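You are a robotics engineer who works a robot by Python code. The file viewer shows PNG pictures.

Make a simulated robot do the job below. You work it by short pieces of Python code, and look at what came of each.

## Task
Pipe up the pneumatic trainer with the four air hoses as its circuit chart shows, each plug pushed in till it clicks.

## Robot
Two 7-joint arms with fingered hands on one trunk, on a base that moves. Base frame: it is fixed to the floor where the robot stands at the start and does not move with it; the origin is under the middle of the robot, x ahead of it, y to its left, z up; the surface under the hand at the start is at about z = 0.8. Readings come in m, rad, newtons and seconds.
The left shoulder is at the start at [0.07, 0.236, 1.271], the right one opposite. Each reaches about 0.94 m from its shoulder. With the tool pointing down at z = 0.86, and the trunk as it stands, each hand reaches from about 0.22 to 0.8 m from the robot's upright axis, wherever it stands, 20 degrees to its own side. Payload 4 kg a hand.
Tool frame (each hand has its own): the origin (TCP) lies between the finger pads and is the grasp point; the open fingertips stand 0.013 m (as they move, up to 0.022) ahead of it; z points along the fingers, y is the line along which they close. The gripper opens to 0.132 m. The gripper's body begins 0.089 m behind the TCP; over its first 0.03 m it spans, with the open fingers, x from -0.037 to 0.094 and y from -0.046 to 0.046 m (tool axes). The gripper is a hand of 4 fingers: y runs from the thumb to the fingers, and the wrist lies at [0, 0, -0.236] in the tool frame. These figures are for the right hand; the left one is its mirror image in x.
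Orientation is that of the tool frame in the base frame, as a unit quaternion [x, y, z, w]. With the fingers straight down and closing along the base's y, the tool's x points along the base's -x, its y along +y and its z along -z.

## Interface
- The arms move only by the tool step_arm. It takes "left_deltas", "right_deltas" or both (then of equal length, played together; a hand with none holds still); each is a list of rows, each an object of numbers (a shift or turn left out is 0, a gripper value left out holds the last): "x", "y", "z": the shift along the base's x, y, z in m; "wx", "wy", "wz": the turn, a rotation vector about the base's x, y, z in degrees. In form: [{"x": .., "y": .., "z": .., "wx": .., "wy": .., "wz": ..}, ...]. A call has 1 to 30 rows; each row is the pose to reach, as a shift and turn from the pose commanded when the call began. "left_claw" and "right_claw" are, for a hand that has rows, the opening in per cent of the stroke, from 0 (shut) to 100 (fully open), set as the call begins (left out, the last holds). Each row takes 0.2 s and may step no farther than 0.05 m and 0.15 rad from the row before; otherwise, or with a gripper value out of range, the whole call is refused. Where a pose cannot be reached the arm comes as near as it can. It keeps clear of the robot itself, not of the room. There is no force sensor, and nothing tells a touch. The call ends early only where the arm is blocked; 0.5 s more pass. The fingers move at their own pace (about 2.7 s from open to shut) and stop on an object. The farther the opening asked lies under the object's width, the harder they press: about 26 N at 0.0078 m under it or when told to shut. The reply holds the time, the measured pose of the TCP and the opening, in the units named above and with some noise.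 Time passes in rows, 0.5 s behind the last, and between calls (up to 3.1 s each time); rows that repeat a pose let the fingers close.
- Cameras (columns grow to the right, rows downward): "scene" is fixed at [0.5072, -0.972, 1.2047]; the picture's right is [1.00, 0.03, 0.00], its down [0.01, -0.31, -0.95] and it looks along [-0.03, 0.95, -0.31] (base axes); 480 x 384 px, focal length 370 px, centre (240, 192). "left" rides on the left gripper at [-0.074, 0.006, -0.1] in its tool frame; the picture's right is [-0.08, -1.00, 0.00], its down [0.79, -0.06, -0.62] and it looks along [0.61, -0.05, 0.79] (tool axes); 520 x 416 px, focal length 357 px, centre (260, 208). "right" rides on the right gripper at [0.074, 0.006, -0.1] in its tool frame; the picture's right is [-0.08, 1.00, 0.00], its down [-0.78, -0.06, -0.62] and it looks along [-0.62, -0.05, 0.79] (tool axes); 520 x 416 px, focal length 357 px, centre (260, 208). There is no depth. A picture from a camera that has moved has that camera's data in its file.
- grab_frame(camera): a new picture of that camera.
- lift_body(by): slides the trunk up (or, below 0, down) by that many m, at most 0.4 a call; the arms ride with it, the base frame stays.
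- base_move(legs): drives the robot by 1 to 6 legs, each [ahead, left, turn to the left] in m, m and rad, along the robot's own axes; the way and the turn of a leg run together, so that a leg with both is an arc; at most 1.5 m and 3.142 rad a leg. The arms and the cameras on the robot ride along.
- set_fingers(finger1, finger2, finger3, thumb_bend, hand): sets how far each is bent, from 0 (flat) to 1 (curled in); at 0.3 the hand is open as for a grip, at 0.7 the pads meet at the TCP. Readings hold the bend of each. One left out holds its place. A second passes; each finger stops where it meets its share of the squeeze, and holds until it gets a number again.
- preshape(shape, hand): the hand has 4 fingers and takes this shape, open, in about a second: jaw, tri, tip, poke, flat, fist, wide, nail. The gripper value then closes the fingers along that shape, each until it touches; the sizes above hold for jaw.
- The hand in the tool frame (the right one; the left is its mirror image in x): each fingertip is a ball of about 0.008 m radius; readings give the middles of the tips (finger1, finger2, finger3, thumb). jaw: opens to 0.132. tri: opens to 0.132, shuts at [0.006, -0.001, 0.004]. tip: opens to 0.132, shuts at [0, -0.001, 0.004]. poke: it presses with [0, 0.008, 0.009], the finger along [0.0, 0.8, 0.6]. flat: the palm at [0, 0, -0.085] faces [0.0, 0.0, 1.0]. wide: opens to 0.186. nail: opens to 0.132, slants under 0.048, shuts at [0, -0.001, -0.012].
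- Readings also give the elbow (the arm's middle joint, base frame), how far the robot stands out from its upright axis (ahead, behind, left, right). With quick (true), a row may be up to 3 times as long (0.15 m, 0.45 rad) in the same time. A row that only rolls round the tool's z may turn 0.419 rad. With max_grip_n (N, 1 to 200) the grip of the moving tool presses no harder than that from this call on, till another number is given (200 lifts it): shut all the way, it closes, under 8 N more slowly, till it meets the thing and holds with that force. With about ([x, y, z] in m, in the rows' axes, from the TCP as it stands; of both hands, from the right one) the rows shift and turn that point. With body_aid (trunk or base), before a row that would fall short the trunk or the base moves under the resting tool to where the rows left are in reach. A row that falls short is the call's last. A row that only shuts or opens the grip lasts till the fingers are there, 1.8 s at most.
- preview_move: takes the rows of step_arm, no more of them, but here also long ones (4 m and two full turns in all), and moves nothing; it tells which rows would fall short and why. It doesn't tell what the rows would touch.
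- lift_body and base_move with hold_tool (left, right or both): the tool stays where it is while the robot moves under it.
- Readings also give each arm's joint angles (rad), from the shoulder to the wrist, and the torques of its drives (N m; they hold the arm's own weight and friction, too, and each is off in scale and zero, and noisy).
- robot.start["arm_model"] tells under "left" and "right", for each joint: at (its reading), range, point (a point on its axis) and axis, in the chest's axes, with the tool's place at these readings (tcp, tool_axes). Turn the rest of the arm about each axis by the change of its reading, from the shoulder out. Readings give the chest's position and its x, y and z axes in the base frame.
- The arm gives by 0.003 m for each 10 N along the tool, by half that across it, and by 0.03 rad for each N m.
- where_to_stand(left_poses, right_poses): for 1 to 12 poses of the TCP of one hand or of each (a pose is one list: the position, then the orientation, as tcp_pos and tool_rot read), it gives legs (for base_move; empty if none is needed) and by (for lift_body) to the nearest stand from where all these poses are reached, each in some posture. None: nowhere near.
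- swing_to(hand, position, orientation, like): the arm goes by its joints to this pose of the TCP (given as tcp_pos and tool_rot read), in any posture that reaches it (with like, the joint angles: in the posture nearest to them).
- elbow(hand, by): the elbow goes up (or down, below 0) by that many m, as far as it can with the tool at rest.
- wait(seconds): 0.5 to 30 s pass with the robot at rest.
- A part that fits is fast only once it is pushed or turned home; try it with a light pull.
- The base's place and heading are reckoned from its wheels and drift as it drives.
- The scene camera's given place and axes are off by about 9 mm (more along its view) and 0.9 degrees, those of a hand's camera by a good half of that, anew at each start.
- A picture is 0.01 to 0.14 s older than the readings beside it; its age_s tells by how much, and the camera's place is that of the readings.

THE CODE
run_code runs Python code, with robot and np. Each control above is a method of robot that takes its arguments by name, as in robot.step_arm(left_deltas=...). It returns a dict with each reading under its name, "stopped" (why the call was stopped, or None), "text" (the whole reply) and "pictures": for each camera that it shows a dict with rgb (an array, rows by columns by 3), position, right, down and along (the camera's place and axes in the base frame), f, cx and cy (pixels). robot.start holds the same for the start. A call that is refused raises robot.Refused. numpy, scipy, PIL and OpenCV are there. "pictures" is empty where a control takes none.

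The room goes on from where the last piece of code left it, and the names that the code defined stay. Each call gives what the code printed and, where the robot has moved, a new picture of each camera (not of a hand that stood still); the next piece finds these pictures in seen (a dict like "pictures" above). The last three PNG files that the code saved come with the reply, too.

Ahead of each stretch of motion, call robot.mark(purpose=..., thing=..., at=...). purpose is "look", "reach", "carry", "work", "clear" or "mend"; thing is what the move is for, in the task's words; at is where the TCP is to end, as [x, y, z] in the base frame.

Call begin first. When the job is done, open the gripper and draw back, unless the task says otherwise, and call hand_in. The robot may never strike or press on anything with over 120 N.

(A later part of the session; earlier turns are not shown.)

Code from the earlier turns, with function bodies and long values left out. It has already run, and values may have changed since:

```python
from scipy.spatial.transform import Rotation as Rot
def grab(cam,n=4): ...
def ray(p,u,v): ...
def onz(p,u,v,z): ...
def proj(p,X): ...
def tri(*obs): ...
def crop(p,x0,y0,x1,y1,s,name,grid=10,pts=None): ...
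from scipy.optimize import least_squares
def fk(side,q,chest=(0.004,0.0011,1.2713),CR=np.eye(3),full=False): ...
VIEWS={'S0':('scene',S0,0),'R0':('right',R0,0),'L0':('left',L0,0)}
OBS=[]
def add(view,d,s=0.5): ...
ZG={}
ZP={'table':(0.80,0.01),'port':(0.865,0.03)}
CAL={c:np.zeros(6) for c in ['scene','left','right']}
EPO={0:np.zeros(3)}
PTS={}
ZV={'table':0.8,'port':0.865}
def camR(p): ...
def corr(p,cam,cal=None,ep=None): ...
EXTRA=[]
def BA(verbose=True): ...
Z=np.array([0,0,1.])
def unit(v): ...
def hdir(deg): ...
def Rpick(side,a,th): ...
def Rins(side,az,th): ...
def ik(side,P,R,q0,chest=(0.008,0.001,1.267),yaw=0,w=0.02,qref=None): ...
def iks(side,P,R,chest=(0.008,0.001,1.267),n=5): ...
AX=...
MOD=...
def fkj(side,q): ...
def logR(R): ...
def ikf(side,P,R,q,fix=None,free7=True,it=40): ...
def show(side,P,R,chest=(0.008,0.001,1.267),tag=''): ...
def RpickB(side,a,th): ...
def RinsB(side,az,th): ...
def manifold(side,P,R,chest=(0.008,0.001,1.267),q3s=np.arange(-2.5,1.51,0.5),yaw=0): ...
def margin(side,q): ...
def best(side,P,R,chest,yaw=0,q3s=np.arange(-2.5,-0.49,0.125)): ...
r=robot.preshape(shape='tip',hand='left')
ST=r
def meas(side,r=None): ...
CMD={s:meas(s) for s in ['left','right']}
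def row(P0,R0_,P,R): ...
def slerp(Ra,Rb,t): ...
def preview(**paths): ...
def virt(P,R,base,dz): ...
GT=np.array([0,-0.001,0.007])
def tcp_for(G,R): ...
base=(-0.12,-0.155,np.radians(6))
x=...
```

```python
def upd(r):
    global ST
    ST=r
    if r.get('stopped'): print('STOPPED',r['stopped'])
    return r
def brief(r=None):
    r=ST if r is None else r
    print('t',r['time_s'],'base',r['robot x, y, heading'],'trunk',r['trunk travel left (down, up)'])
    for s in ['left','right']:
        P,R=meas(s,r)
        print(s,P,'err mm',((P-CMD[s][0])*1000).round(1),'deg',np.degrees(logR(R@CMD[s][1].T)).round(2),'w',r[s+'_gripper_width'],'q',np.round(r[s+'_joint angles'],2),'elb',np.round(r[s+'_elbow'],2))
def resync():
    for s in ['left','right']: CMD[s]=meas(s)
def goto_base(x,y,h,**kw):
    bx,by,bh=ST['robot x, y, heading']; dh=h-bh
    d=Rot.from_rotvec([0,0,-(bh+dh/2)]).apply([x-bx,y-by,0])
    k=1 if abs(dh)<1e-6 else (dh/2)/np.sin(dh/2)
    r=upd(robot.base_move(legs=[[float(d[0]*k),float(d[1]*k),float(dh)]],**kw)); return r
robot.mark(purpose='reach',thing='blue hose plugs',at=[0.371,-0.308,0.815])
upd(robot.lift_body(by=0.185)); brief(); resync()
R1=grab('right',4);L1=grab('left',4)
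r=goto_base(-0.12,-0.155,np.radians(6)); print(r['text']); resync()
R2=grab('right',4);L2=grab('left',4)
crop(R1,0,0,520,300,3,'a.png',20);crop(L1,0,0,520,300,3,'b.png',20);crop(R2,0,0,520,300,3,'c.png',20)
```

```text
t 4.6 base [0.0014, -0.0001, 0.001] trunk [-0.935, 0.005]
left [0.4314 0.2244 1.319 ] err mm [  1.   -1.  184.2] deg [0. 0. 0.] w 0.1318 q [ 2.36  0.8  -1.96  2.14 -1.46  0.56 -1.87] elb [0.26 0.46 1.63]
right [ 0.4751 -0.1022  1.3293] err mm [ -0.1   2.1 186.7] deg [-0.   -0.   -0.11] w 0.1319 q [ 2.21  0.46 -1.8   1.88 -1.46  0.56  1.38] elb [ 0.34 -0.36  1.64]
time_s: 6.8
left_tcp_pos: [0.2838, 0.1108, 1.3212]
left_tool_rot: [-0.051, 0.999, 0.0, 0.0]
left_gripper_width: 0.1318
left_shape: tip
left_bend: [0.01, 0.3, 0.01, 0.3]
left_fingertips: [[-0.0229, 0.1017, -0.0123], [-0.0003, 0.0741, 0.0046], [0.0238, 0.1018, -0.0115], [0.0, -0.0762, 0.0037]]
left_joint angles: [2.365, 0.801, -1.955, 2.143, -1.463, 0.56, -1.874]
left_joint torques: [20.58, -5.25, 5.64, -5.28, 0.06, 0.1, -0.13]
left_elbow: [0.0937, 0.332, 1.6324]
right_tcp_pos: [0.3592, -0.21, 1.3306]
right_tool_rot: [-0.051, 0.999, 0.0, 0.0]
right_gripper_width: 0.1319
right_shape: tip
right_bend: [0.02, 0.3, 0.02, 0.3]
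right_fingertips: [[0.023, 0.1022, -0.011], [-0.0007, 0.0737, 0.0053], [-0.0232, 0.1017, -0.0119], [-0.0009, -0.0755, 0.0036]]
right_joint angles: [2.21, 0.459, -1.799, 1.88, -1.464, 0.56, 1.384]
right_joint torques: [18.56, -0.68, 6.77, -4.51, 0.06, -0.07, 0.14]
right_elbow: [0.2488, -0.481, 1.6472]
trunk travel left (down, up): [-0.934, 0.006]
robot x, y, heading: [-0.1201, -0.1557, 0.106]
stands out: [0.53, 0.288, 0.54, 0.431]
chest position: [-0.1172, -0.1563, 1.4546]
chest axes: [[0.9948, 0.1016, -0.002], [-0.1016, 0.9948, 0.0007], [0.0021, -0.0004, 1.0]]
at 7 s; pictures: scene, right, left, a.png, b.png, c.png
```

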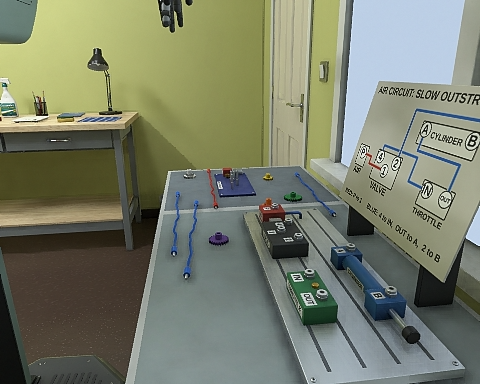

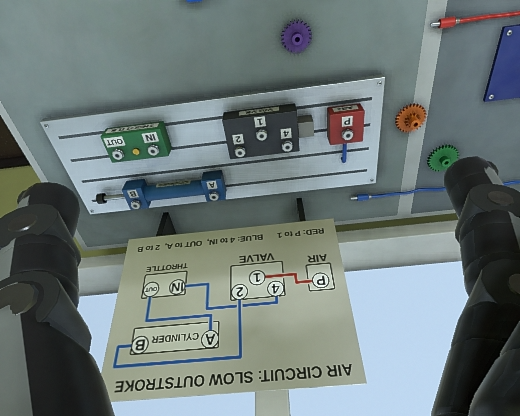

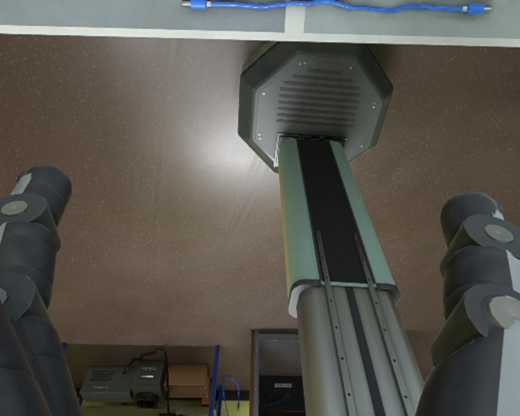

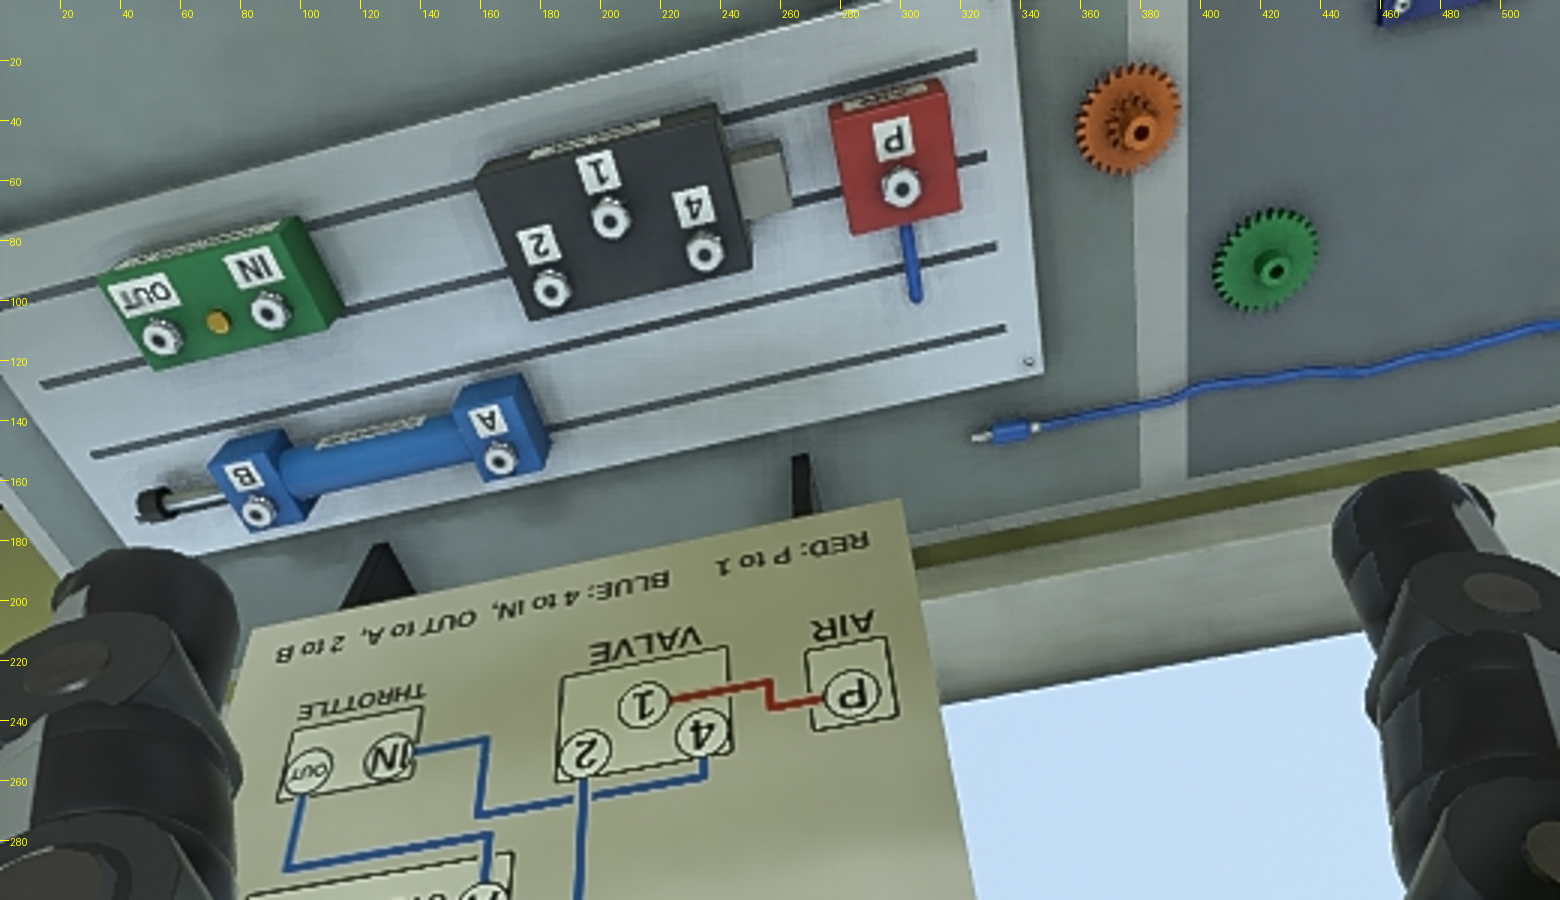

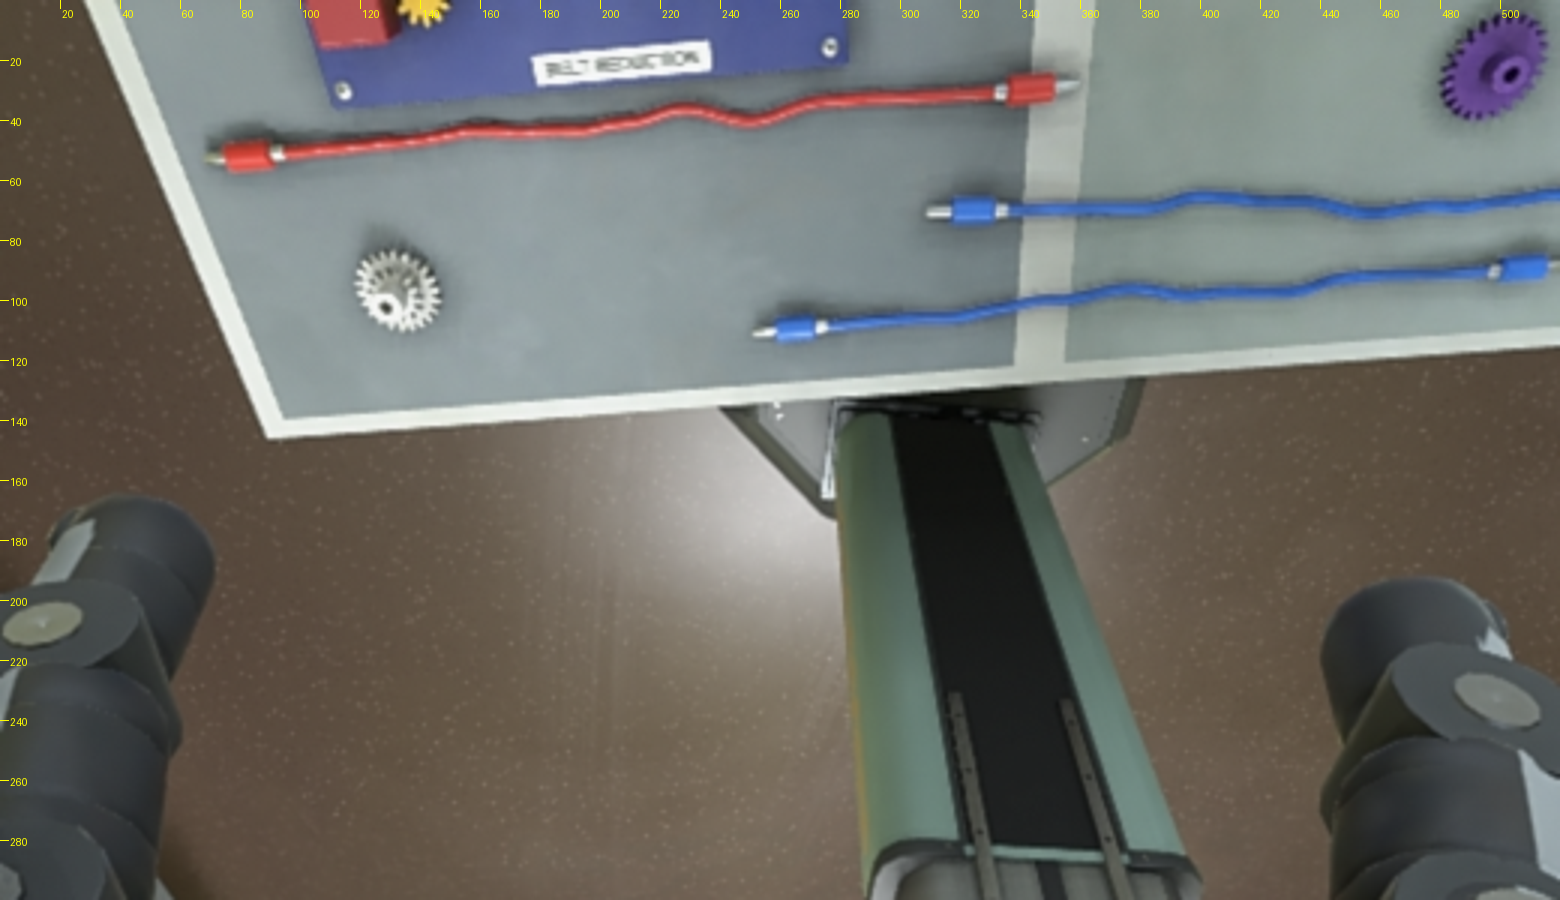

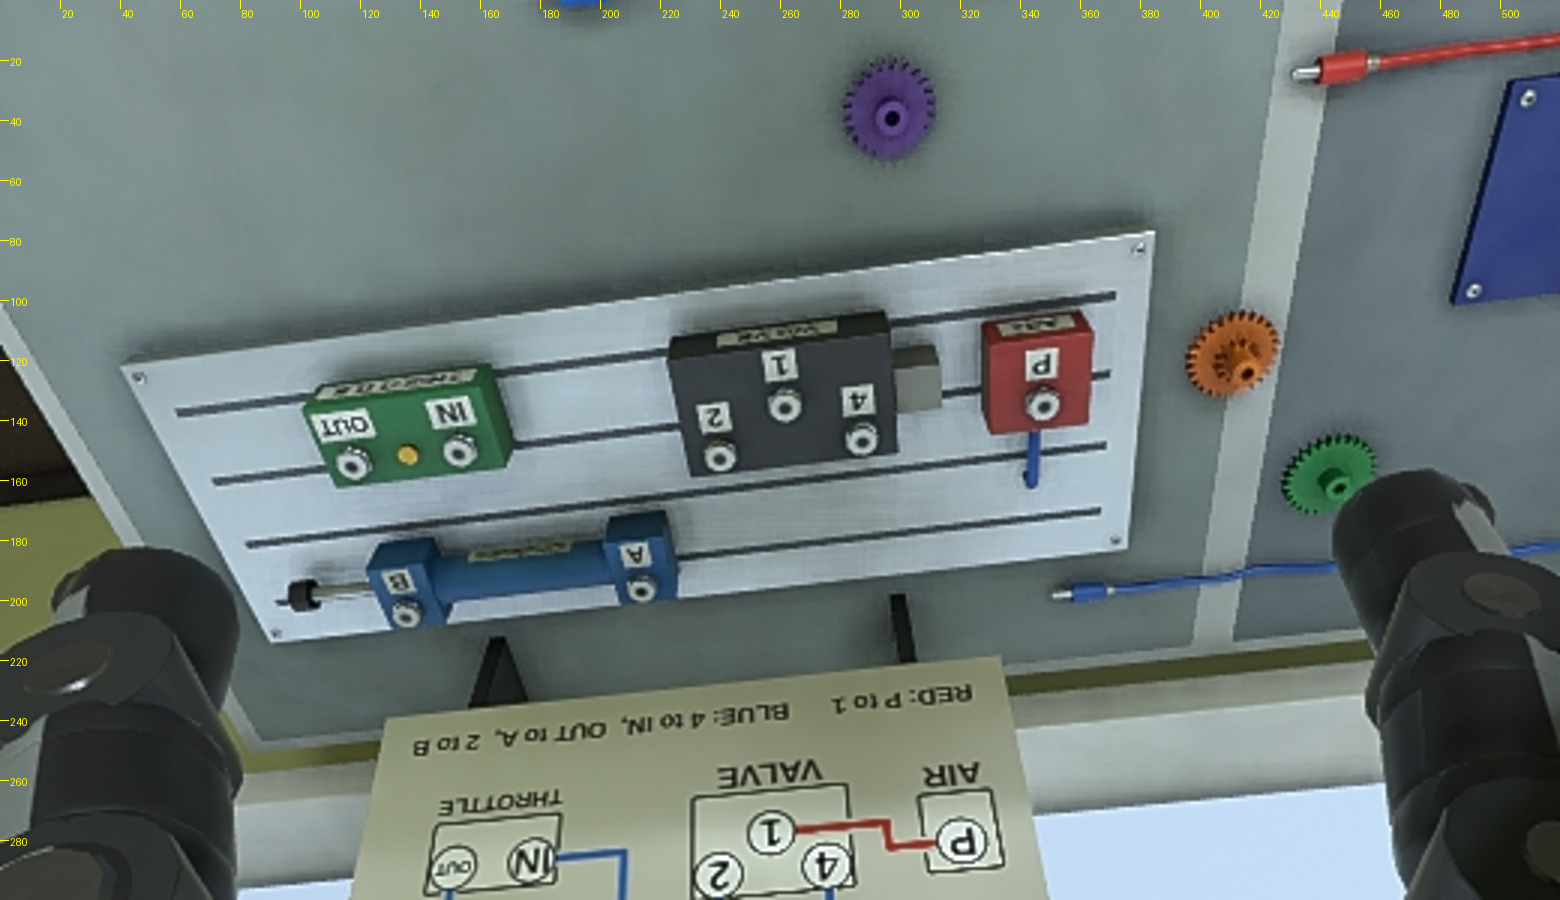

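```python
def d3(d,s=3,x0=0,y0=0): return {k:(x0+u/s,y0+v/s) for k,(u,v) in d.items()}
VIEWS.update(R1=('right',R1,0),L1=('left',L1,0),R2=('right',R2,1),L2=('left',L2,1)); EPO[1]=np.zeros(3)
add('R1',d3({'P':(903,189),'1':(610,221),'4':(705,255),'2':(550,292),'IN':(269,314),'OUT':(159,341),'A':(498,461),'B':(257,513),'scr2':(1029,362),'orange':(1141,133),'greenH':(1276,271),'b3_near':(1010,431),'chartLL':(902,498),'chartLR':(252,629),'chP':(853,693),'ch1':(645,704),'ch4':(701,733),'ch2':(585,752)}))
add('R2',d3({'P':(1044,407),'1':(785,408),'4':(862,441),'2':(719,459),'IN':(458,453),'OUT':(352,467),'A':(642,591),'B':(405,616),'scr2':(1116,541),'scr1':(1138,249),'orange':(1247,373),'greenH':(1339,488),'b3_near':(1089,592),'chartLL':(1001,656),'chartLR':(386,718),'chP':(961,840),'ch1':(771,833),'ch4':(826,865),'purpleH':(892,118),'red_near':(1343,67),'bs1':(1528,98),'scr3':(139,378),'scr4':(276,634)}))
add('L1',d3({'red_far':(249,157),'red_near':(1031,89),'b2_far':(974,210),'b1_far':(796,329),'b1_near':(1525,268),'bs1':(830,47),'bs2':(344,91),'purpleH':(1511,74),'silverH':(386,307)}))
add('L0',d3({'silverH':(259,471)}))
add('S0',{'chartLR':(443,282.5),'purpleH':(218.7,233),'greenH':(293,192.5),'scr3':(313.3,379.5),'scr4':(455.3,363.3)},0.7)
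import inspect
VS=(0.002,0.0008)
def BA(verbose=True):
    names=sorted({o[1] for o in OBS}); eps=[e for e in EPO if e!=0]; zs=list(ZP)
    for n in names:
        if n not in PTS:
            ob=[(corr(VIEWS[v][1],VIEWS[v][0],None,EPO[VIEWS[v][2]]),u,w) for v,k,u,w,s in OBS if k==n]
            PTS[n]=onz(*ob[0],ZV[ZG[n][0]]+ZG[n][1]) if n in ZG else tri(*ob)[0]
    cams=list(CAL); vs=[v for v in VIEWS if VIEWS[v][0]!='scene' and any(o[0]==v for o in OBS)]
    x0=np.concatenate([CAL[c] for c in cams]+[EPO[e] for e in eps]+[[ZV[z] for z in zs]]+[PTS[n] for n in names]+[DV.get(v,np.zeros(6)) for v in vs])
    def un(x):
        i=0;cal={};ep={0:np.zeros(3)};zv={};P={};dv={}
        for c in cams: cal[c]=x[i:i+6];i+=6
        for e in eps: ep[e]=x[i:i+3];i+=3
        for z in zs: zv[z]=x[i];i+=1
        for n in names: P[n]=x[i:i+3];i+=3
        for v in vs: dv[v]=x[i:i+6];i+=6
        return cal,ep,zv,P,dv
    allv=[v for v in VIEWS if any(o[0]==v for o in OBS)]
    vi=np.array([allv.index(o[0]) for o in OBS]); pi=np.array([names.index(o[1]) for o in OBS]); uv=np.array([o[2:4] for o in OBS]); sg=np.array([o[4] for o in OBS])
    R0s=[]
    for v in allv:
        U,_,Vt=np.linalg.svd(camR(VIEWS[v][1])); R0s.append(U@Vt)
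    R0s=np.array(R0s); O0=np.array([VIEWS[v][1]['position'] for v in allv]); K=np.array([[VIEWS[v][1][k] for k in ['f','cx','cy']] for v in allv])
    def f(x):
        cal,ep,zv,P,dv=un(x); r=[]
        C=np.array([cal[VIEWS[v][0]]+dv.get(v,0) for v in allv]); E=np.array([ep[VIEWS[v][2]] for v in allv])
        Rz=Rot.from_rotvec(np.c_[np.zeros((len(E),2)),E[:,2]]).as_matrix()
        O=np.einsum('nij,nj->ni',Rz,O0+np.einsum('nij,nj->ni',R0s,C[:,3:]))+np.c_[E[:,:2],np.zeros(len(E))]
        RR=Rz@R0s@Rot.from_rotvec(C[:,:3]).as_matrix()
        X=np.array([P[n] for n in names])[pi]; c=np.einsum('nji,nj->ni',RR[vi],X-O[vi])
        r.append(((K[vi,1:]+K[vi,:1]*c[:,:2]/c[:,2:]-uv)/sg[:,None]).ravel())
        for c in cams:
            sr,st=(0.011,0.007) if c=='scene' else (0.006,0.0035)
            r+=[cal[c][:3]/sr,cal[c][3:]/st]
        for e in eps: r.append(ep[e]/[0.01,0.01,0.02])
        r.append([(zv[z]-ZP[z][0])/ZP[z][1] for z in zs])
        r.append([(P[n][2]-zv[ZG[n][0]]-ZG[n][1])/0.0003 for n in names if n in ZG])
        for v in vs: r+=[dv[v][:3]/VS[0],dv[v][3:]/VS[1]]
        for g in EXTRA: r.append(g(cal,ep,zv,P))
        return np.concatenate(r)
    s=least_squares(f,x0,x_scale=0.001,loss='soft_l1',f_scale=2.0,max_nfev=20)
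    cal,ep,zv,P,dv=un(s.x); CAL.update(cal);EPO.update(ep);ZV.update(zv);PTS.update(P);DV.update(dv)
    r=s.fun[:2*len(OBS)].reshape(-1,2)
    if verbose:
        cov=np.linalg.inv(s.jac.T@s.jac); sd=un(np.sqrt(np.diag(cov)))
        print('rms %.2f'%np.sqrt((r**2).mean()),'z',{k:(round(float(v),4),round(float(sd[2][k]),4)) for k,v in ZV.items()})
        for c in CAL: print(c,CAL[c],'sd',sd[0][c])
        print(EPO)
        for o,e in zip(OBS,r):
            if np.abs(e).max()>2.2: print('  res',o[:2],e*o[4])
    return s
DV={}
s=BA()
for k,v in PTS.items(): print(k,v)
print(DV)
```

```text
rms 0.29 z {'table': (0.8058, 0.0033), 'port': (0.8651, 0.0031)}
scene [-0.007  -0.0021  0.009  -0.0043 -0.0002  0.0002] sd [0.0025 0.0039 0.0035 0.0044 0.0037 0.0046]
left [ 0.0035  0.0001 -0.0008 -0.0002 -0.0024  0.0007] sd [0.0048 0.0042 0.004  0.003  0.003  0.0028]
right [-0.0028  0.01    0.0018 -0.0004  0.0006 -0.0012] sd [0.0036 0.0039 0.0036 0.0028 0.0027 0.0027]
{0: array([0., 0., 0.]), 1: array([0.0006, 0.0015, 0.0012])}
1 [ 0.572  -0.1948  0.8651]
2 [ 0.6066 -0.2332  0.8651]
4 [ 0.593  -0.1481  0.8651]
A [ 0.7066 -0.2848  0.8652]
B [ 0.7312 -0.4425  0.8651]
IN [ 0.607  -0.3885  0.8652]
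OUT [ 0.6176 -0.4536  0.8652]
P [ 0.5675 -0.0441  0.8651]
b1_far [0.2576 0.2013 0.8133]
b1_near [ 0.326  -0.2089  0.8133]
b2_far [0.3327 0.1096 0.8133]
b2_near [ 0.372  -0.3056  0.8133]
b3_far [0.6856 0.4438 0.8133]
b3_near [0.7382 0.0301 0.8133]
bs1 [0.4064 0.1969 0.8131]
bs2 [0.3666 0.445  0.8127]
ch1 [ 0.7879 -0.1976  0.9985]
ch2 [ 0.7985 -0.2287  1.0219]
ch4 [ 0.7891 -0.1651  1.0221]
chP [ 0.7738 -0.0852  1.0149]
chartLL [ 0.7341 -0.0475  0.8914]
leg [ 0.7485 -0.1122  0.8058]
orange [0.5568 0.0822 0.8365]
red_far [0.3299 0.501  0.8133]
red_near [0.3953 0.0919 0.8133]
scr1 [0.4898 0.0047 0.8218]
scr2 [0.6873 0.036  0.8227]
chartLR [ 0.8009 -0.4623  0.8898]
greenH [0.6398 0.172  0.827 ]
purpleH [ 0.4235 -0.1429  0.8264]
scr3 [ 0.5842 -0.588   0.8217]
scr4 [ 0.7827 -0.5564  0.822 ]
silverH [0.2611 0.4324 0.8353]
{'R0': array([ 0.0001,  0.0008,  0.0002,  0.    ,  0.    , -0.0001]), 'L0': array([-0.0001, -0.0001, -0.0007, -0.0001, -0.    ,  0.0001]), 'R1': array([-0.    ,  0.    , -0.    , -0.0001, -0.0001,  0.0002]), 'L1': array([ 0.0005,  0.0001,  0.0006,  0.0001, -0.0001, -0.0001]), 'R2': array([-0.0004,  0.    ,  0.    ,  0.    ,  0.0002, -0.0002])}
at 7 s; pictures: none, as the robot has not moved
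```

```python
EP=1
def w2o(X,e=None):
    e=EPO[EP if e is None else e]; return Rot.from_rotvec([0,0,-e[2]]).apply(np.array(X)-np.array([e[0],e[1],0]))
def o2w(X,e=None):
    e=EPO[EP if e is None else e]; return Rot.from_rotvec([0,0,e[2]]).apply(np.array(X))+np.array([e[0],e[1],0])
def cview(v): c,p,e=VIEWS[v]; return corr(p,c,CAL[c]+DV.get(v,0),EPO[e])
def heading(v): return np.degrees(np.arctan2(v[1],v[0]))
zp=ZV['table']+0.0075
for n,v,t,h in [('b2_far','L0',(325,116.3),(400,114.4)),('b1_far','L0',(248.5,164.3),(295,161)),('red_near','L0',(395,63),(330,67.5)),('red_far','L0',(4,94.3),(60,91.3)),('b1_near','L1',(519,88),(480,91.7)),('b2_near','S0',(186.3,277),(189,260)),('b3_near','R0',(341,203.6),(390,195.6))]:
    d=onz(cview(v),*t,zp)-onz(cview(v),*h,zp); AX[n]=unit(d); print(n,heading(d))
ch=np.array(ST['chest position'])
for th in [20,25,30]:
    J={};paths={}
    for side,k in [('right','b2_near'),('left','b2_far')]:
        R=Rpick(side,AX[k],th); P=tcp_for(w2o(PTS[k]),R)
        m,q=best(side,P,R,ch,yaw=0.104); J[side]=fk(side,q,ch,Rot.from_rotvec([0,0,0.104]).as_matrix(),True)[2]
        print(th,side,round(m,2),q.round(2),[x.round(3) for x in J[side][3:6]])
        P0,R0_=CMD[side]
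        if side=='left': paths[side]=[(P0+[0.03,0.05,-0.1],Rot.from_rotvec(Z*1.5).as_matrix()@R0_),(P0+[0.05,0.05,-0.2],Rot.from_rotvec(Z*3.0).as_matrix()@R0_),(P+0.08*Z,R),(P,R)]
        else: paths[side]=[(P0+[0,-0.05,-0.1],R0_),(P0+[0,-0.1,-0.2],slerp(R0_,R,0.5)),(P+0.08*Z,R),(P,R)]
    print(' gap',[round(np.linalg.norm(J['left'][i]-J['right'][i]),3) for i in [3,4,5]])
    print(preview(**paths)['text'])
```

```text
b2_far 96.07797631526496
b1_far 99.23757953099185
red_near -81.59025544596595
red_far 97.57809640478652
b1_near -79.80221124849393
b2_near -85.35166205887435
b3_near -82.59761429787879
20 right 0.43 [ 0.32  0.19 -0.5   1.21 -0.98 -1.57  1.41] [array([ 0.114, -0.419,  1.138]), array([ 0.359, -0.298,  1.068]), array([ 0.365, -0.225,  1.042])]
20 left 0.46 [ 0.33  0.22 -0.5   1.21 -1.01 -1.54  1.41] [array([0.056, 0.158, 1.141]), array([0.322, 0.096, 1.071]), array([0.342, 0.025, 1.042])]
 gap [np.float64(0.58), np.float64(0.396), np.float64(0.251)]
left hand would fall short: row 3, 4 (row 3: joint 3, 7 at its end (1 is at the shoulder); short by 0.014 m and 0.279 rad; another posture of the arm reaches the last pose; with body_aid the robot looks for a place from which the rows are in reach)
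left fingertips at the last pose, as now bent (base frame): [[0.437, 0.092, 0.823], [0.406, 0.116, 0.815], [0.433, 0.135, 0.839], [0.257, 0.1, 0.816]]
right fingertips at the last pose, as now bent (base frame): [[0.472, -0.271, 0.823], [0.446, -0.301, 0.815], [0.475, -0.314, 0.839], [0.297, -0.313, 0.816]]
25 right 0.25 [ 0.44  0.16 -0.62  1.06 -1.21 -1.57  1.72] [array([ 0.147, -0.405,  1.153]), array([ 0.381, -0.274,  1.067]), array([ 0.364, -0.205,  1.034])]
25 left 0.29 [ 0.43  0.2  -0.62  1.09 -1.17 -1.55  1.66] [array([0.086, 0.152, 1.154]), array([0.343, 0.076, 1.069]), array([0.344, 0.006, 1.034])]
 gap [np.float64(0.56), np.float64(0.352), np.float64(0.212)]
left hand would fall short: row 3, 4 (row 3: joint 3, 7 at its end (1 is at the shoulder); short by 0.013 m and 0.262 rad; another posture of the arm reaches the last pose; with body_aid the robot looks for a place from which the rows are in reach)
left fingertips at the last pose, as now bent (base frame): [[0.437, 0.091, 0.821], [0.406, 0.116, 0.815], [0.433, 0.132, 0.84], [0.257, 0.099, 0.816]]
right fingertips at the last pose, as now bent (base frame): [[0.472, -0.271, 0.82], [0.446, -0.301, 0.815], [0.475, -0.312, 0.84], [0.297, -0.312, 0.816]]
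30 right 0.2 [ 1.14 -0.   -2.25  0.94 -1.27 -0.22  2.75] [array([ 0.275, -0.327,  1.292]), array([ 0.375, -0.153,  1.094]), array([ 0.362, -0.186,  1.024])]
30 left 0.22 [ 1.14  0.03 -2.25  0.97 -1.25 -0.24  2.72] [array([0.233, 0.104, 1.294]), array([ 0.367, -0.043,  1.094]), array([ 0.346, -0.013,  1.024])]
 gap [np.float64(0.433), np.float64(0.11), np.float64(0.174)]
left hand would fall short: row 3, 4 (row 3: joint 3, 7 at its end (1 is at the shoulder); short by 0.014 m and 0.262 rad; another posture of the arm reaches the last pose; with body_aid the robot looks for a place from which the rows are in reach)
left fingertips at the last pose, as now bent (base frame): [[0.437, 0.09, 0.818], [0.406, 0.116, 0.815], [0.433, 0.13, 0.841], [0.257, 0.099, 0.816]]
right fingertips at the last pose, as now bent (base frame): [[0.472, -0.27, 0.818], [0.446, -0.301, 0.815], [0.475, -0.31, 0.841], [0.297, -0.312, 0.815]]
at 7 s; pictures: scene
```

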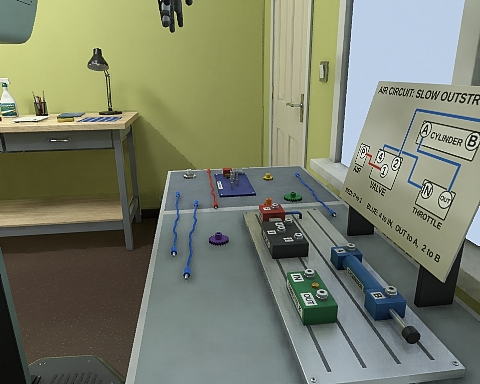

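```python
TH=25
for side,k in [('right','b2_near'),('left','b2_far')]:
    R=Rpick(side,AX[k],TH); P=tcp_for(w2o(PTS[k]),R)
    for dz in [0.1,0]:
        print(side,dz)
        for q,e in manifold(side,P+dz*Z,R,ch,q3s=np.arange(-2.25,0.1,0.25),yaw=0.104): print('   ',q.round(2),e.round(2),round(margin(side,q).min(),2))
```

```text
right 0.1
    [ 1.43  0.16 -2.25  1.44 -1.29 -0.14  2.94] [ 0.32 -0.38  1.39] 0.06
    [ 1.3   0.24 -2.    1.39 -1.46 -0.32  2.85] [ 0.3  -0.41  1.35] 0.0
    [ 0.41  0.34 -1.    1.55  0.72 -1.96  0.14] [ 0.13 -0.46  1.15] 0.05
    [ 0.29  0.29 -0.75  1.6   0.21 -1.92  0.46] [ 0.1  -0.45  1.14] 0.09
    [ 0.22  0.18 -0.5   1.59 -0.36 -1.93  0.81] [ 0.08 -0.42  1.13] 0.08
    [ 0.21  0.03 -0.25  1.52 -0.94 -2.    1.17] [ 0.08 -0.38  1.12] 0.01
right 0
    [ 1.18  0.08 -2.25  1.07 -1.18 -0.21  2.76] [ 0.29 -0.35  1.31] 0.24
    [ 1.08  0.15 -2.    1.02 -1.29 -0.41  2.63] [ 0.27 -0.37  1.28] 0.17
    [ 0.98  0.19 -1.75  0.98 -1.37 -0.61  2.52] [ 0.26 -0.39  1.26] 0.1
    [ 0.87  0.21 -1.5   0.95 -1.43 -0.82  2.41] [ 0.24 -0.4   1.23] 0.04
    [ 0.76  0.21 -1.25  0.93 -1.46 -1.03  2.3 ] [ 0.22 -0.4   1.21] 0.0
    [ 0.65  0.2  -1.    0.93 -1.46 -1.24  2.16] [ 0.2  -0.4   1.19] 0.0
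    [ 0.53  0.17 -0.75  0.98 -1.38 -1.46  1.96] [ 0.17 -0.4   1.17] 0.08
    [ 0.28  0.21 -0.75  1.29  0.12 -1.65  0.56] [ 0.1  -0.42  1.13] 0.36
    [ 0.32 -0.17 -0.5   0.93  1.47 -1.21 -0.87] [ 0.1  -0.3   1.14] 0.0
    [ 0.31 -0.28 -0.25  0.94  1.46 -0.98 -1.01] [ 0.09 -0.27  1.15] 0.01
    [ 0.32 -0.4   0.    0.96  1.41 -0.75 -1.13] [ 0.09 -0.24  1.16] 0.0
left 0.1
    [ 1.44  0.2  -2.25  1.45 -1.28 -0.17  2.9 ] [0.26 0.16 1.39] 0.11
    [ 1.3   0.28 -2.    1.4  -1.45 -0.34  2.81] [0.24 0.19 1.35] 0.02
    [ 0.41  0.37 -1.    1.55  0.78 -1.95  0.06] [0.06 0.2  1.16] 0.06
    [ 0.29  0.32 -0.75  1.6   0.27 -1.9   0.37] [0.03 0.18 1.14] 0.11
    [ 0.22  0.22 -0.5   1.6  -0.3  -1.9   0.73] [0.02 0.15 1.13] 0.1
    [ 0.21  0.07 -0.25  1.53 -0.9  -1.97  1.11] [0.03 0.11 1.12] 0.04
left 0
    [ 1.19  0.11 -2.25  1.09 -1.17 -0.23  2.72] [0.24 0.13 1.31] 0.28
    [ 1.09  0.18 -2.    1.04 -1.27 -0.42  2.59] [0.22 0.15 1.28] 0.19
    [ 0.98  0.23 -1.75  1.01 -1.35 -0.62  2.48] [0.2  0.16 1.26] 0.12
    [ 0.87  0.25 -1.5   0.98 -1.41 -0.82  2.36] [0.18 0.17 1.24] 0.06
    [ 0.76  0.25 -1.25  0.96 -1.44 -1.02  2.25] [0.16 0.17 1.21] 0.03
    [ 0.65  0.23 -1.    0.96 -1.44 -1.23  2.11] [0.14 0.16 1.19] 0.03
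    [ 0.52  0.21 -0.75  1.01 -1.35 -1.44  1.89] [0.11 0.15 1.17] 0.12
    [ 0.27  0.23 -0.75  1.29  0.23 -1.63  0.43] [0.03 0.15 1.13] 0.38
    [ 0.31 -0.13 -0.5   0.96  1.44 -1.23 -0.88] [0.06 0.04 1.14] 0.03
    [ 0.3  -0.25 -0.25  0.96  1.44 -1.   -1.03] [0.06 0.   1.15] 0.03
    [ 0.31 -0.37  0.    0.98  1.4  -0.77 -1.16] [ 0.07 -0.03  1.16] 0.03
at 7 s; pictures: none, as the robot has not moved
```

```python
CRm=lambda:np.array(ST['chest axes']).T
PRE={}
for side,k in [('right','b2_near'),('left','b2_far')]:
    R=Rpick(side,AX[k],TH); P=tcp_for(w2o(PTS[k]),R)+0.07*Z
    q,ok,_=ikf(side,CRm().T@(P-ch),CRm().T@R,[0.3,0.27,-0.72,1.5,0.15,-1.85,0.5],fix=2); PRE[side]=(P,R,q); print(side,ok,q.round(2),P)
    q0=np.array(ST[side+'_joint angles'])
    for t in np.linspace(0,1,6):
        p,r_,pts=fk(side,q0+(q-q0)*t,ch,CRm(),True); print('   ',p,pts[5],pts[3])
```

```text
right True [ 0.27  0.26 -0.72  1.52  0.11 -1.84  0.54] [ 0.3719 -0.3045  0.8896]
    [ 0.3566 -0.2129  1.3321] [ 0.3561 -0.2132  1.5684] [ 0.2486 -0.4838  1.6429]
    [ 0.4158 -0.0541  1.2764] [ 0.374  -0.1549  1.486 ] [ 0.3017 -0.4644  1.5368]
    [0.4812 0.0427 1.2708] [ 0.3833 -0.1186  1.413 ] [ 0.3126 -0.4504  1.4162]
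    [0.5656 0.0045 1.2211] [ 0.395  -0.1125  1.3353] [ 0.2784 -0.4423  1.2978]
    [ 0.5624 -0.1459  1.0632] [ 0.3987 -0.1414  1.2335] [ 0.2024 -0.4397  1.1985]
    [ 0.3718 -0.3046  0.8897] [ 0.3637 -0.2051  1.1038] [ 0.0941 -0.4415  1.1328]
left True [ 0.27  0.29 -0.72  1.53  0.19 -1.82  0.44] [0.3336 0.1048 0.8897]
    [0.2808 0.1091 1.3234] [0.2801 0.1088 1.5597] [0.0924 0.3313 1.6349]
    [ 0.4089 -0.0326  1.2779] [0.3323 0.0384 1.4899] [0.1703 0.3096 1.5566]
    [ 0.5071 -0.1412  1.2769] [ 0.3633 -0.0201  1.4201] [0.2104 0.2834 1.4459]
    [ 0.585  -0.1186  1.2425] [ 0.3841 -0.0487  1.3454] [0.1999 0.2519 1.3229]
    [0.5592 0.0081 1.0864] [ 0.3893 -0.0382  1.244 ] [0.1366 0.2153 1.2116]
    [0.3335 0.1048 0.8897] [0.3442 0.0055 1.1039] [0.0292 0.1749 1.1353]
at 7 s; pictures: none, as the robot has not moved
```

```python
def swing(side,P,R,q=None):
    kw=dict(hand=side,position=[float(x) for x in P],orientation=[float(x) for x in Rot.from_matrix(R).as_quat()])
    if q is not None: kw['like']=[float(x) for x in q]
    r=upd(robot.swing_to(**kw)); CMD[side]=(np.array(P),R); return r
robot.mark(purpose='reach',thing='blue hose, right plug',at=PRE['right'][0].tolist())
try:
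    r=swing('right',*PRE['right']); brief()
except robot.Refused as e: print('refused',e)
```

```text
t 12.9 base [-0.1199, -0.1555, 0.106] trunk [-0.934, 0.006]
left [0.2844 0.113  1.3208] err mm [ 0.6  2.2 -0.4] deg [0.   0.   0.11] w 0.1318 q [ 2.36  0.8  -1.95  2.14 -1.47  0.56 -1.88] elb [0.1  0.33 1.63]
right [ 0.3717 -0.3041  0.8887] err mm [-0.2  0.4 -0.9] deg [-0.01  0.1   0.31] w 0.1319 q [ 0.27  0.27 -0.73  1.54  0.12 -1.85  0.52] elb [ 0.09 -0.44  1.13]
at 13 s; pictures: scene, right
```

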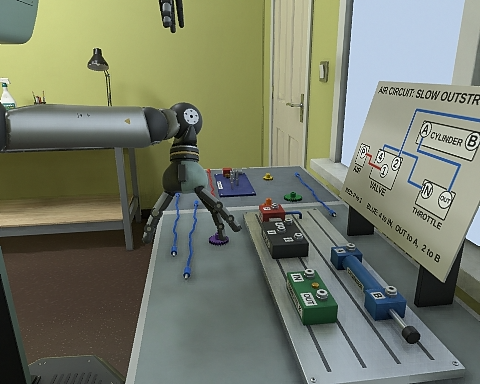

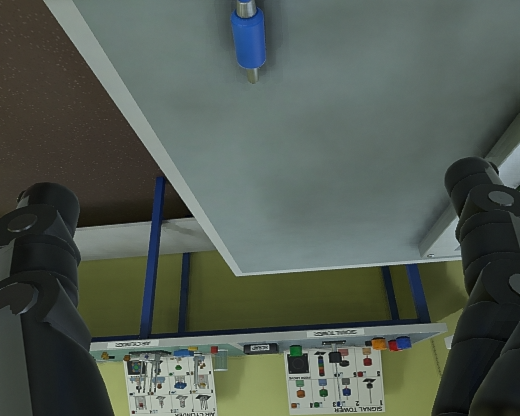

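```python
R3=grab('right',4)
robot.mark(purpose='reach',thing='blue hose, left plug',at=PRE['left'][0].tolist())
try:
    r=swing('left',*PRE['left']); brief()
except robot.Refused as e: print('refused',e)
L3=grab('left',4);R3b=grab('right',4)
crop(R3,200,0,300,100,9,'a.png');crop(L3,200,0,320,100,9,'b.png')
```

```text
t 19.2 base [-0.1199, -0.1556, 0.106] trunk [-0.934, 0.006]
left [0.3338 0.1035 0.8906] err mm [ 0.2 -1.3  0.9] deg [ 0.2  -0.11 -0.29] w 0.1318 q [ 0.27  0.3  -0.74  1.54  0.19 -1.83  0.45] elb [0.03 0.18 1.13]
right [ 0.3711 -0.3049  0.8904] err mm [-0.8 -0.4  0.8] deg [-0.01  0.1   0.31] w 0.1319 q [ 0.26  0.27 -0.71  1.54  0.09 -1.85  0.55] elb [ 0.09 -0.44  1.13]
at 19 s; pictures: scene, left, a.png, b.png
```

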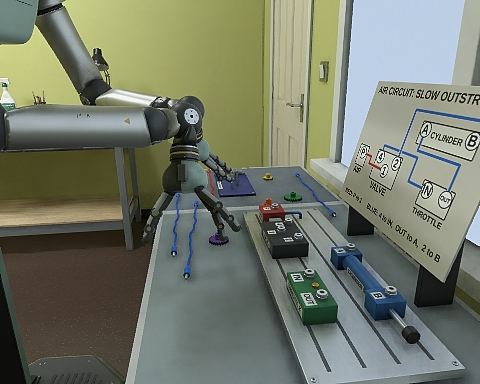

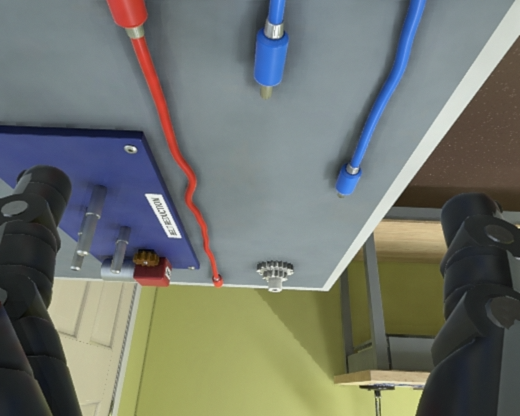

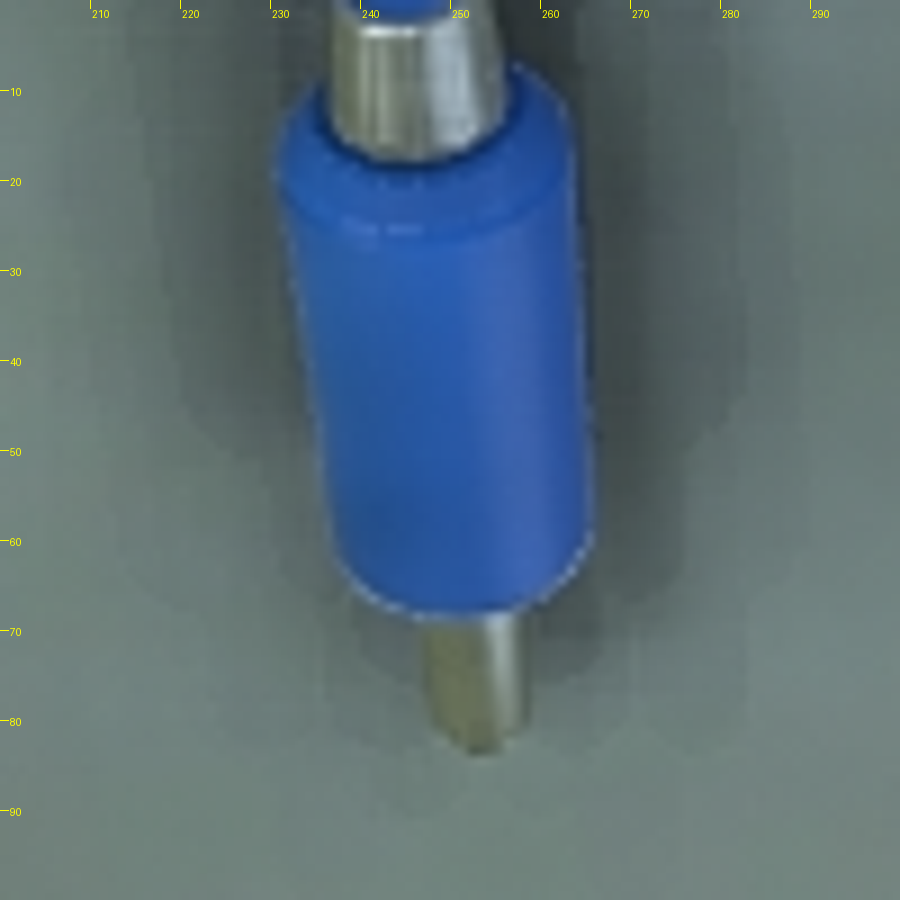

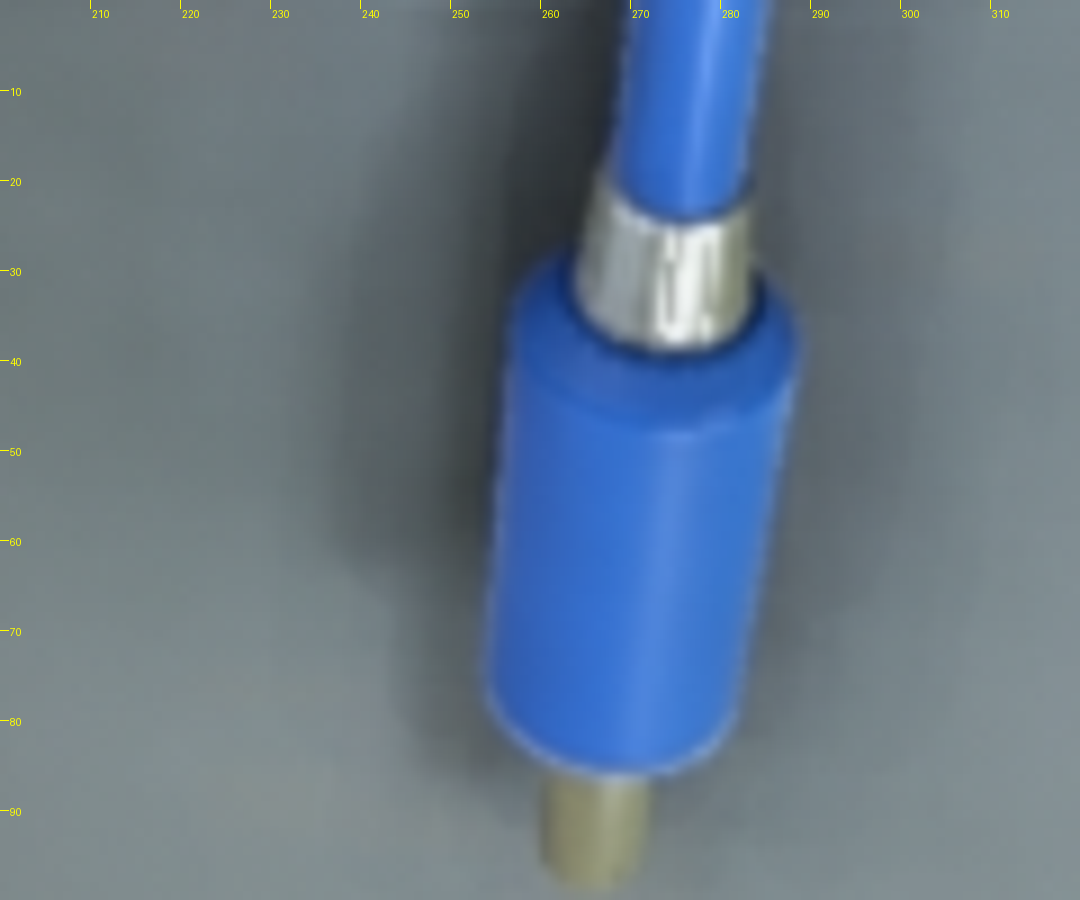

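```python
from scipy.ndimage import map_coordinates, gaussian_filter
from scipy.spatial import ConvexHull
def projn(p,X):
    d=(np.array(X)-np.array(p['position']))@camR(p); return np.c_[p['cx']+p['f']*d[:,0]/d[:,2],p['cy']+p['f']*d[:,1]/d[:,2]]
def circ(C,a,r,n=72):
    e1=unit(np.cross(a,[0.3,0.5,0.81])); e2=np.cross(a,e1); t=np.linspace(0,2*np.pi,n,endpoint=False)
    return C+r*(np.outer(np.cos(t),e1)+np.outer(np.sin(t),e2))
DIM=dict(rb=0.007,Lb=0.024,rs=0.003,Ls=0.014)
def hull_body(p,C,a,rb=None,Lb=None):
    rb=DIM['rb'] if rb is None else rb; Lb=DIM['Lb'] if Lb is None else Lb
    return ConvexHull(projn(p,np.vstack([circ(C+a*Lb/2,a,rb),circ(C-a*Lb/2,a,rb)])))
def sdist(h,pts): return (pts@h.equations[:,:2].T+h.equations[:,2]).max(1)
def chroma(p,col):
    im=p['rgb'].astype(float); R_,G_,B_=im[...,0],im[...,1],im[...,2]
    return (B_-R_) if col=='blue' else (R_-(G_+B_)/2)
def samp(im,pts): return map_coordinates(im,[pts[...,1]-0.5,pts[...,0]-0.5],order=1,mode='nearest')
def outline(h,step=1.5):
    V=h.points[h.vertices]; V=np.vstack([V,V[:1]]); s=np.r_[0,np.cumsum(np.linalg.norm(np.diff(V,axis=0),axis=1))]
    t=np.arange(0,s[-1],step); P=np.c_[np.interp(t,s,V[:,0]),np.interp(t,s,V[:,1])]
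    N=h.equations[(P@h.equations[:,:2].T+h.equations[:,2]).argmax(1),:2]; return P,N
def body_edges(p,C,a,col,w=5):
    im=chroma(p,col); P,N=outline(hull_body(p,C,a)); t=np.arange(-w,w+0.01,0.25)
    prof=samp(im,P[:,None]+N[:,None]*t[None,:,None]); E=[]
    for i,pr in enumerate(prof):
        if not(2<P[i,0]<p['rgb'].shape[1]-2 and 2<P[i,1]<p['rgb'].shape[0]-2): continue
        g=-np.gradient(gaussian_filter(pr,3)); j=g.argmax()
        hi=pr[max(0,j-10)];lo=pr[min(len(t)-1,j+10)]
        if hi-lo<35 or j<3 or j>len(t)-4: continue
        k=np.arange(max(0,j-6),min(len(t),j+7)); ww=np.clip(g[k]-0.4*g[j],0,None)
        E.append(P[i]+N[i]*(t[k]@ww/ww.sum()))
    return np.array(E)
def fit_table_plug(p,C,a,col,free_dims=False,n=3):
    C=np.array(C,float); x=np.array([C[0],C[1],np.arctan2(a[1],a[0]),DIM['rb'],DIM['Lb']])
    for it in range(n):
        mk=lambda x:(np.array([x[0],x[1],C[2]]),np.array([np.cos(x[2]),np.sin(x[2]),0]))
        E=body_edges(p,*mk(x),col,w=[9,5,3,3][min(it,3)])
        f=lambda x:np.r_[sdist(hull_body(p,*mk(x),x[3],x[4]),E),(x[3:]-[DIM['rb'],DIM['Lb']])*(1 if free_dims else 1e5)]
        s=least_squares(f,x,x_scale=[.001,.001,.02,.001,.001],loss='cauchy',f_scale=0.6 if it else 2); x=s.x
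    return (*mk(x),x[3:],E,np.median(np.abs(s.fun[:-2])))
def draw_plug(p,C,a,name,E=None,s=8,half=55,extra=None):
    from PIL import ImageDraw
    c=proj(p,C); x0,y0=int(c[0]-half),int(c[1]-half)
    im=crop(p,x0,y0,x0+2*half,y0+2*half,s,None); d=ImageDraw.Draw(im)
    def pl(X,col):
        q=(projn(p,X)-[x0,y0])*s
        for u,v in q: d.ellipse([u-1,v-1,u+1,v+1],fill=col)
    pl(circ(C+a*DIM['Lb']/2,a,DIM['rb']),(255,255,0));pl(circ(C-a*DIM['Lb']/2,a,DIM['rb']),(255,255,0)); pl(circ(C+a*(DIM['Lb']/2+DIM['Ls']),a,DIM['rs']*0.75,36),(255,0,255))
    if extra is not None:
        for X in extra: pl(X,(0,255,0))
    if E is not None:
        for u,v in (E-[x0,y0])*s: d.ellipse([u-1.5,v-1.5,u+1.5,v+1.5],fill=(255,0,0))
    if name: im.save(name)
    return im
VIEWS.update(R3=('right',R3,1),L3=('left',L3,1))
for v,k,uv,nm in [('R3','b2_near',(248.3,38),'a.png'),('L3','b2_far',(270,57),'b.png')]:
    p=cview(v); C=onz(p,*uv,PTS[k][2]); print('pred',proj(p,PTS[k]))
    C,a,d,E,e=fit_table_plug(p,C,AX[k],'blue',True,4); print(k,C,PTS[k],heading(a),d,e,proj(p,C)); draw_plug(p,C,a,nm,E)
crop(L3,60,0,400,310,4,'c.png',20)
```

```text
pred [248.4701  50.3759]
b2_near [ 0.3725 -0.2993  0.8133] [ 0.372  -0.3056  0.8133] -84.77864818906238 [0.0067 0.0224] 0.05400052772861841 [249.4266  38.3396]
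pred [271.4001  58.8687]
b2_far [0.3333 0.1089 0.8133] [0.3327 0.1096 0.8133] 95.43975682705947 [0.0067 0.0223] 0.04611849277790725 [270.3292  57.3038]
at 19 s; pictures: a.png, b.png, c.png
```

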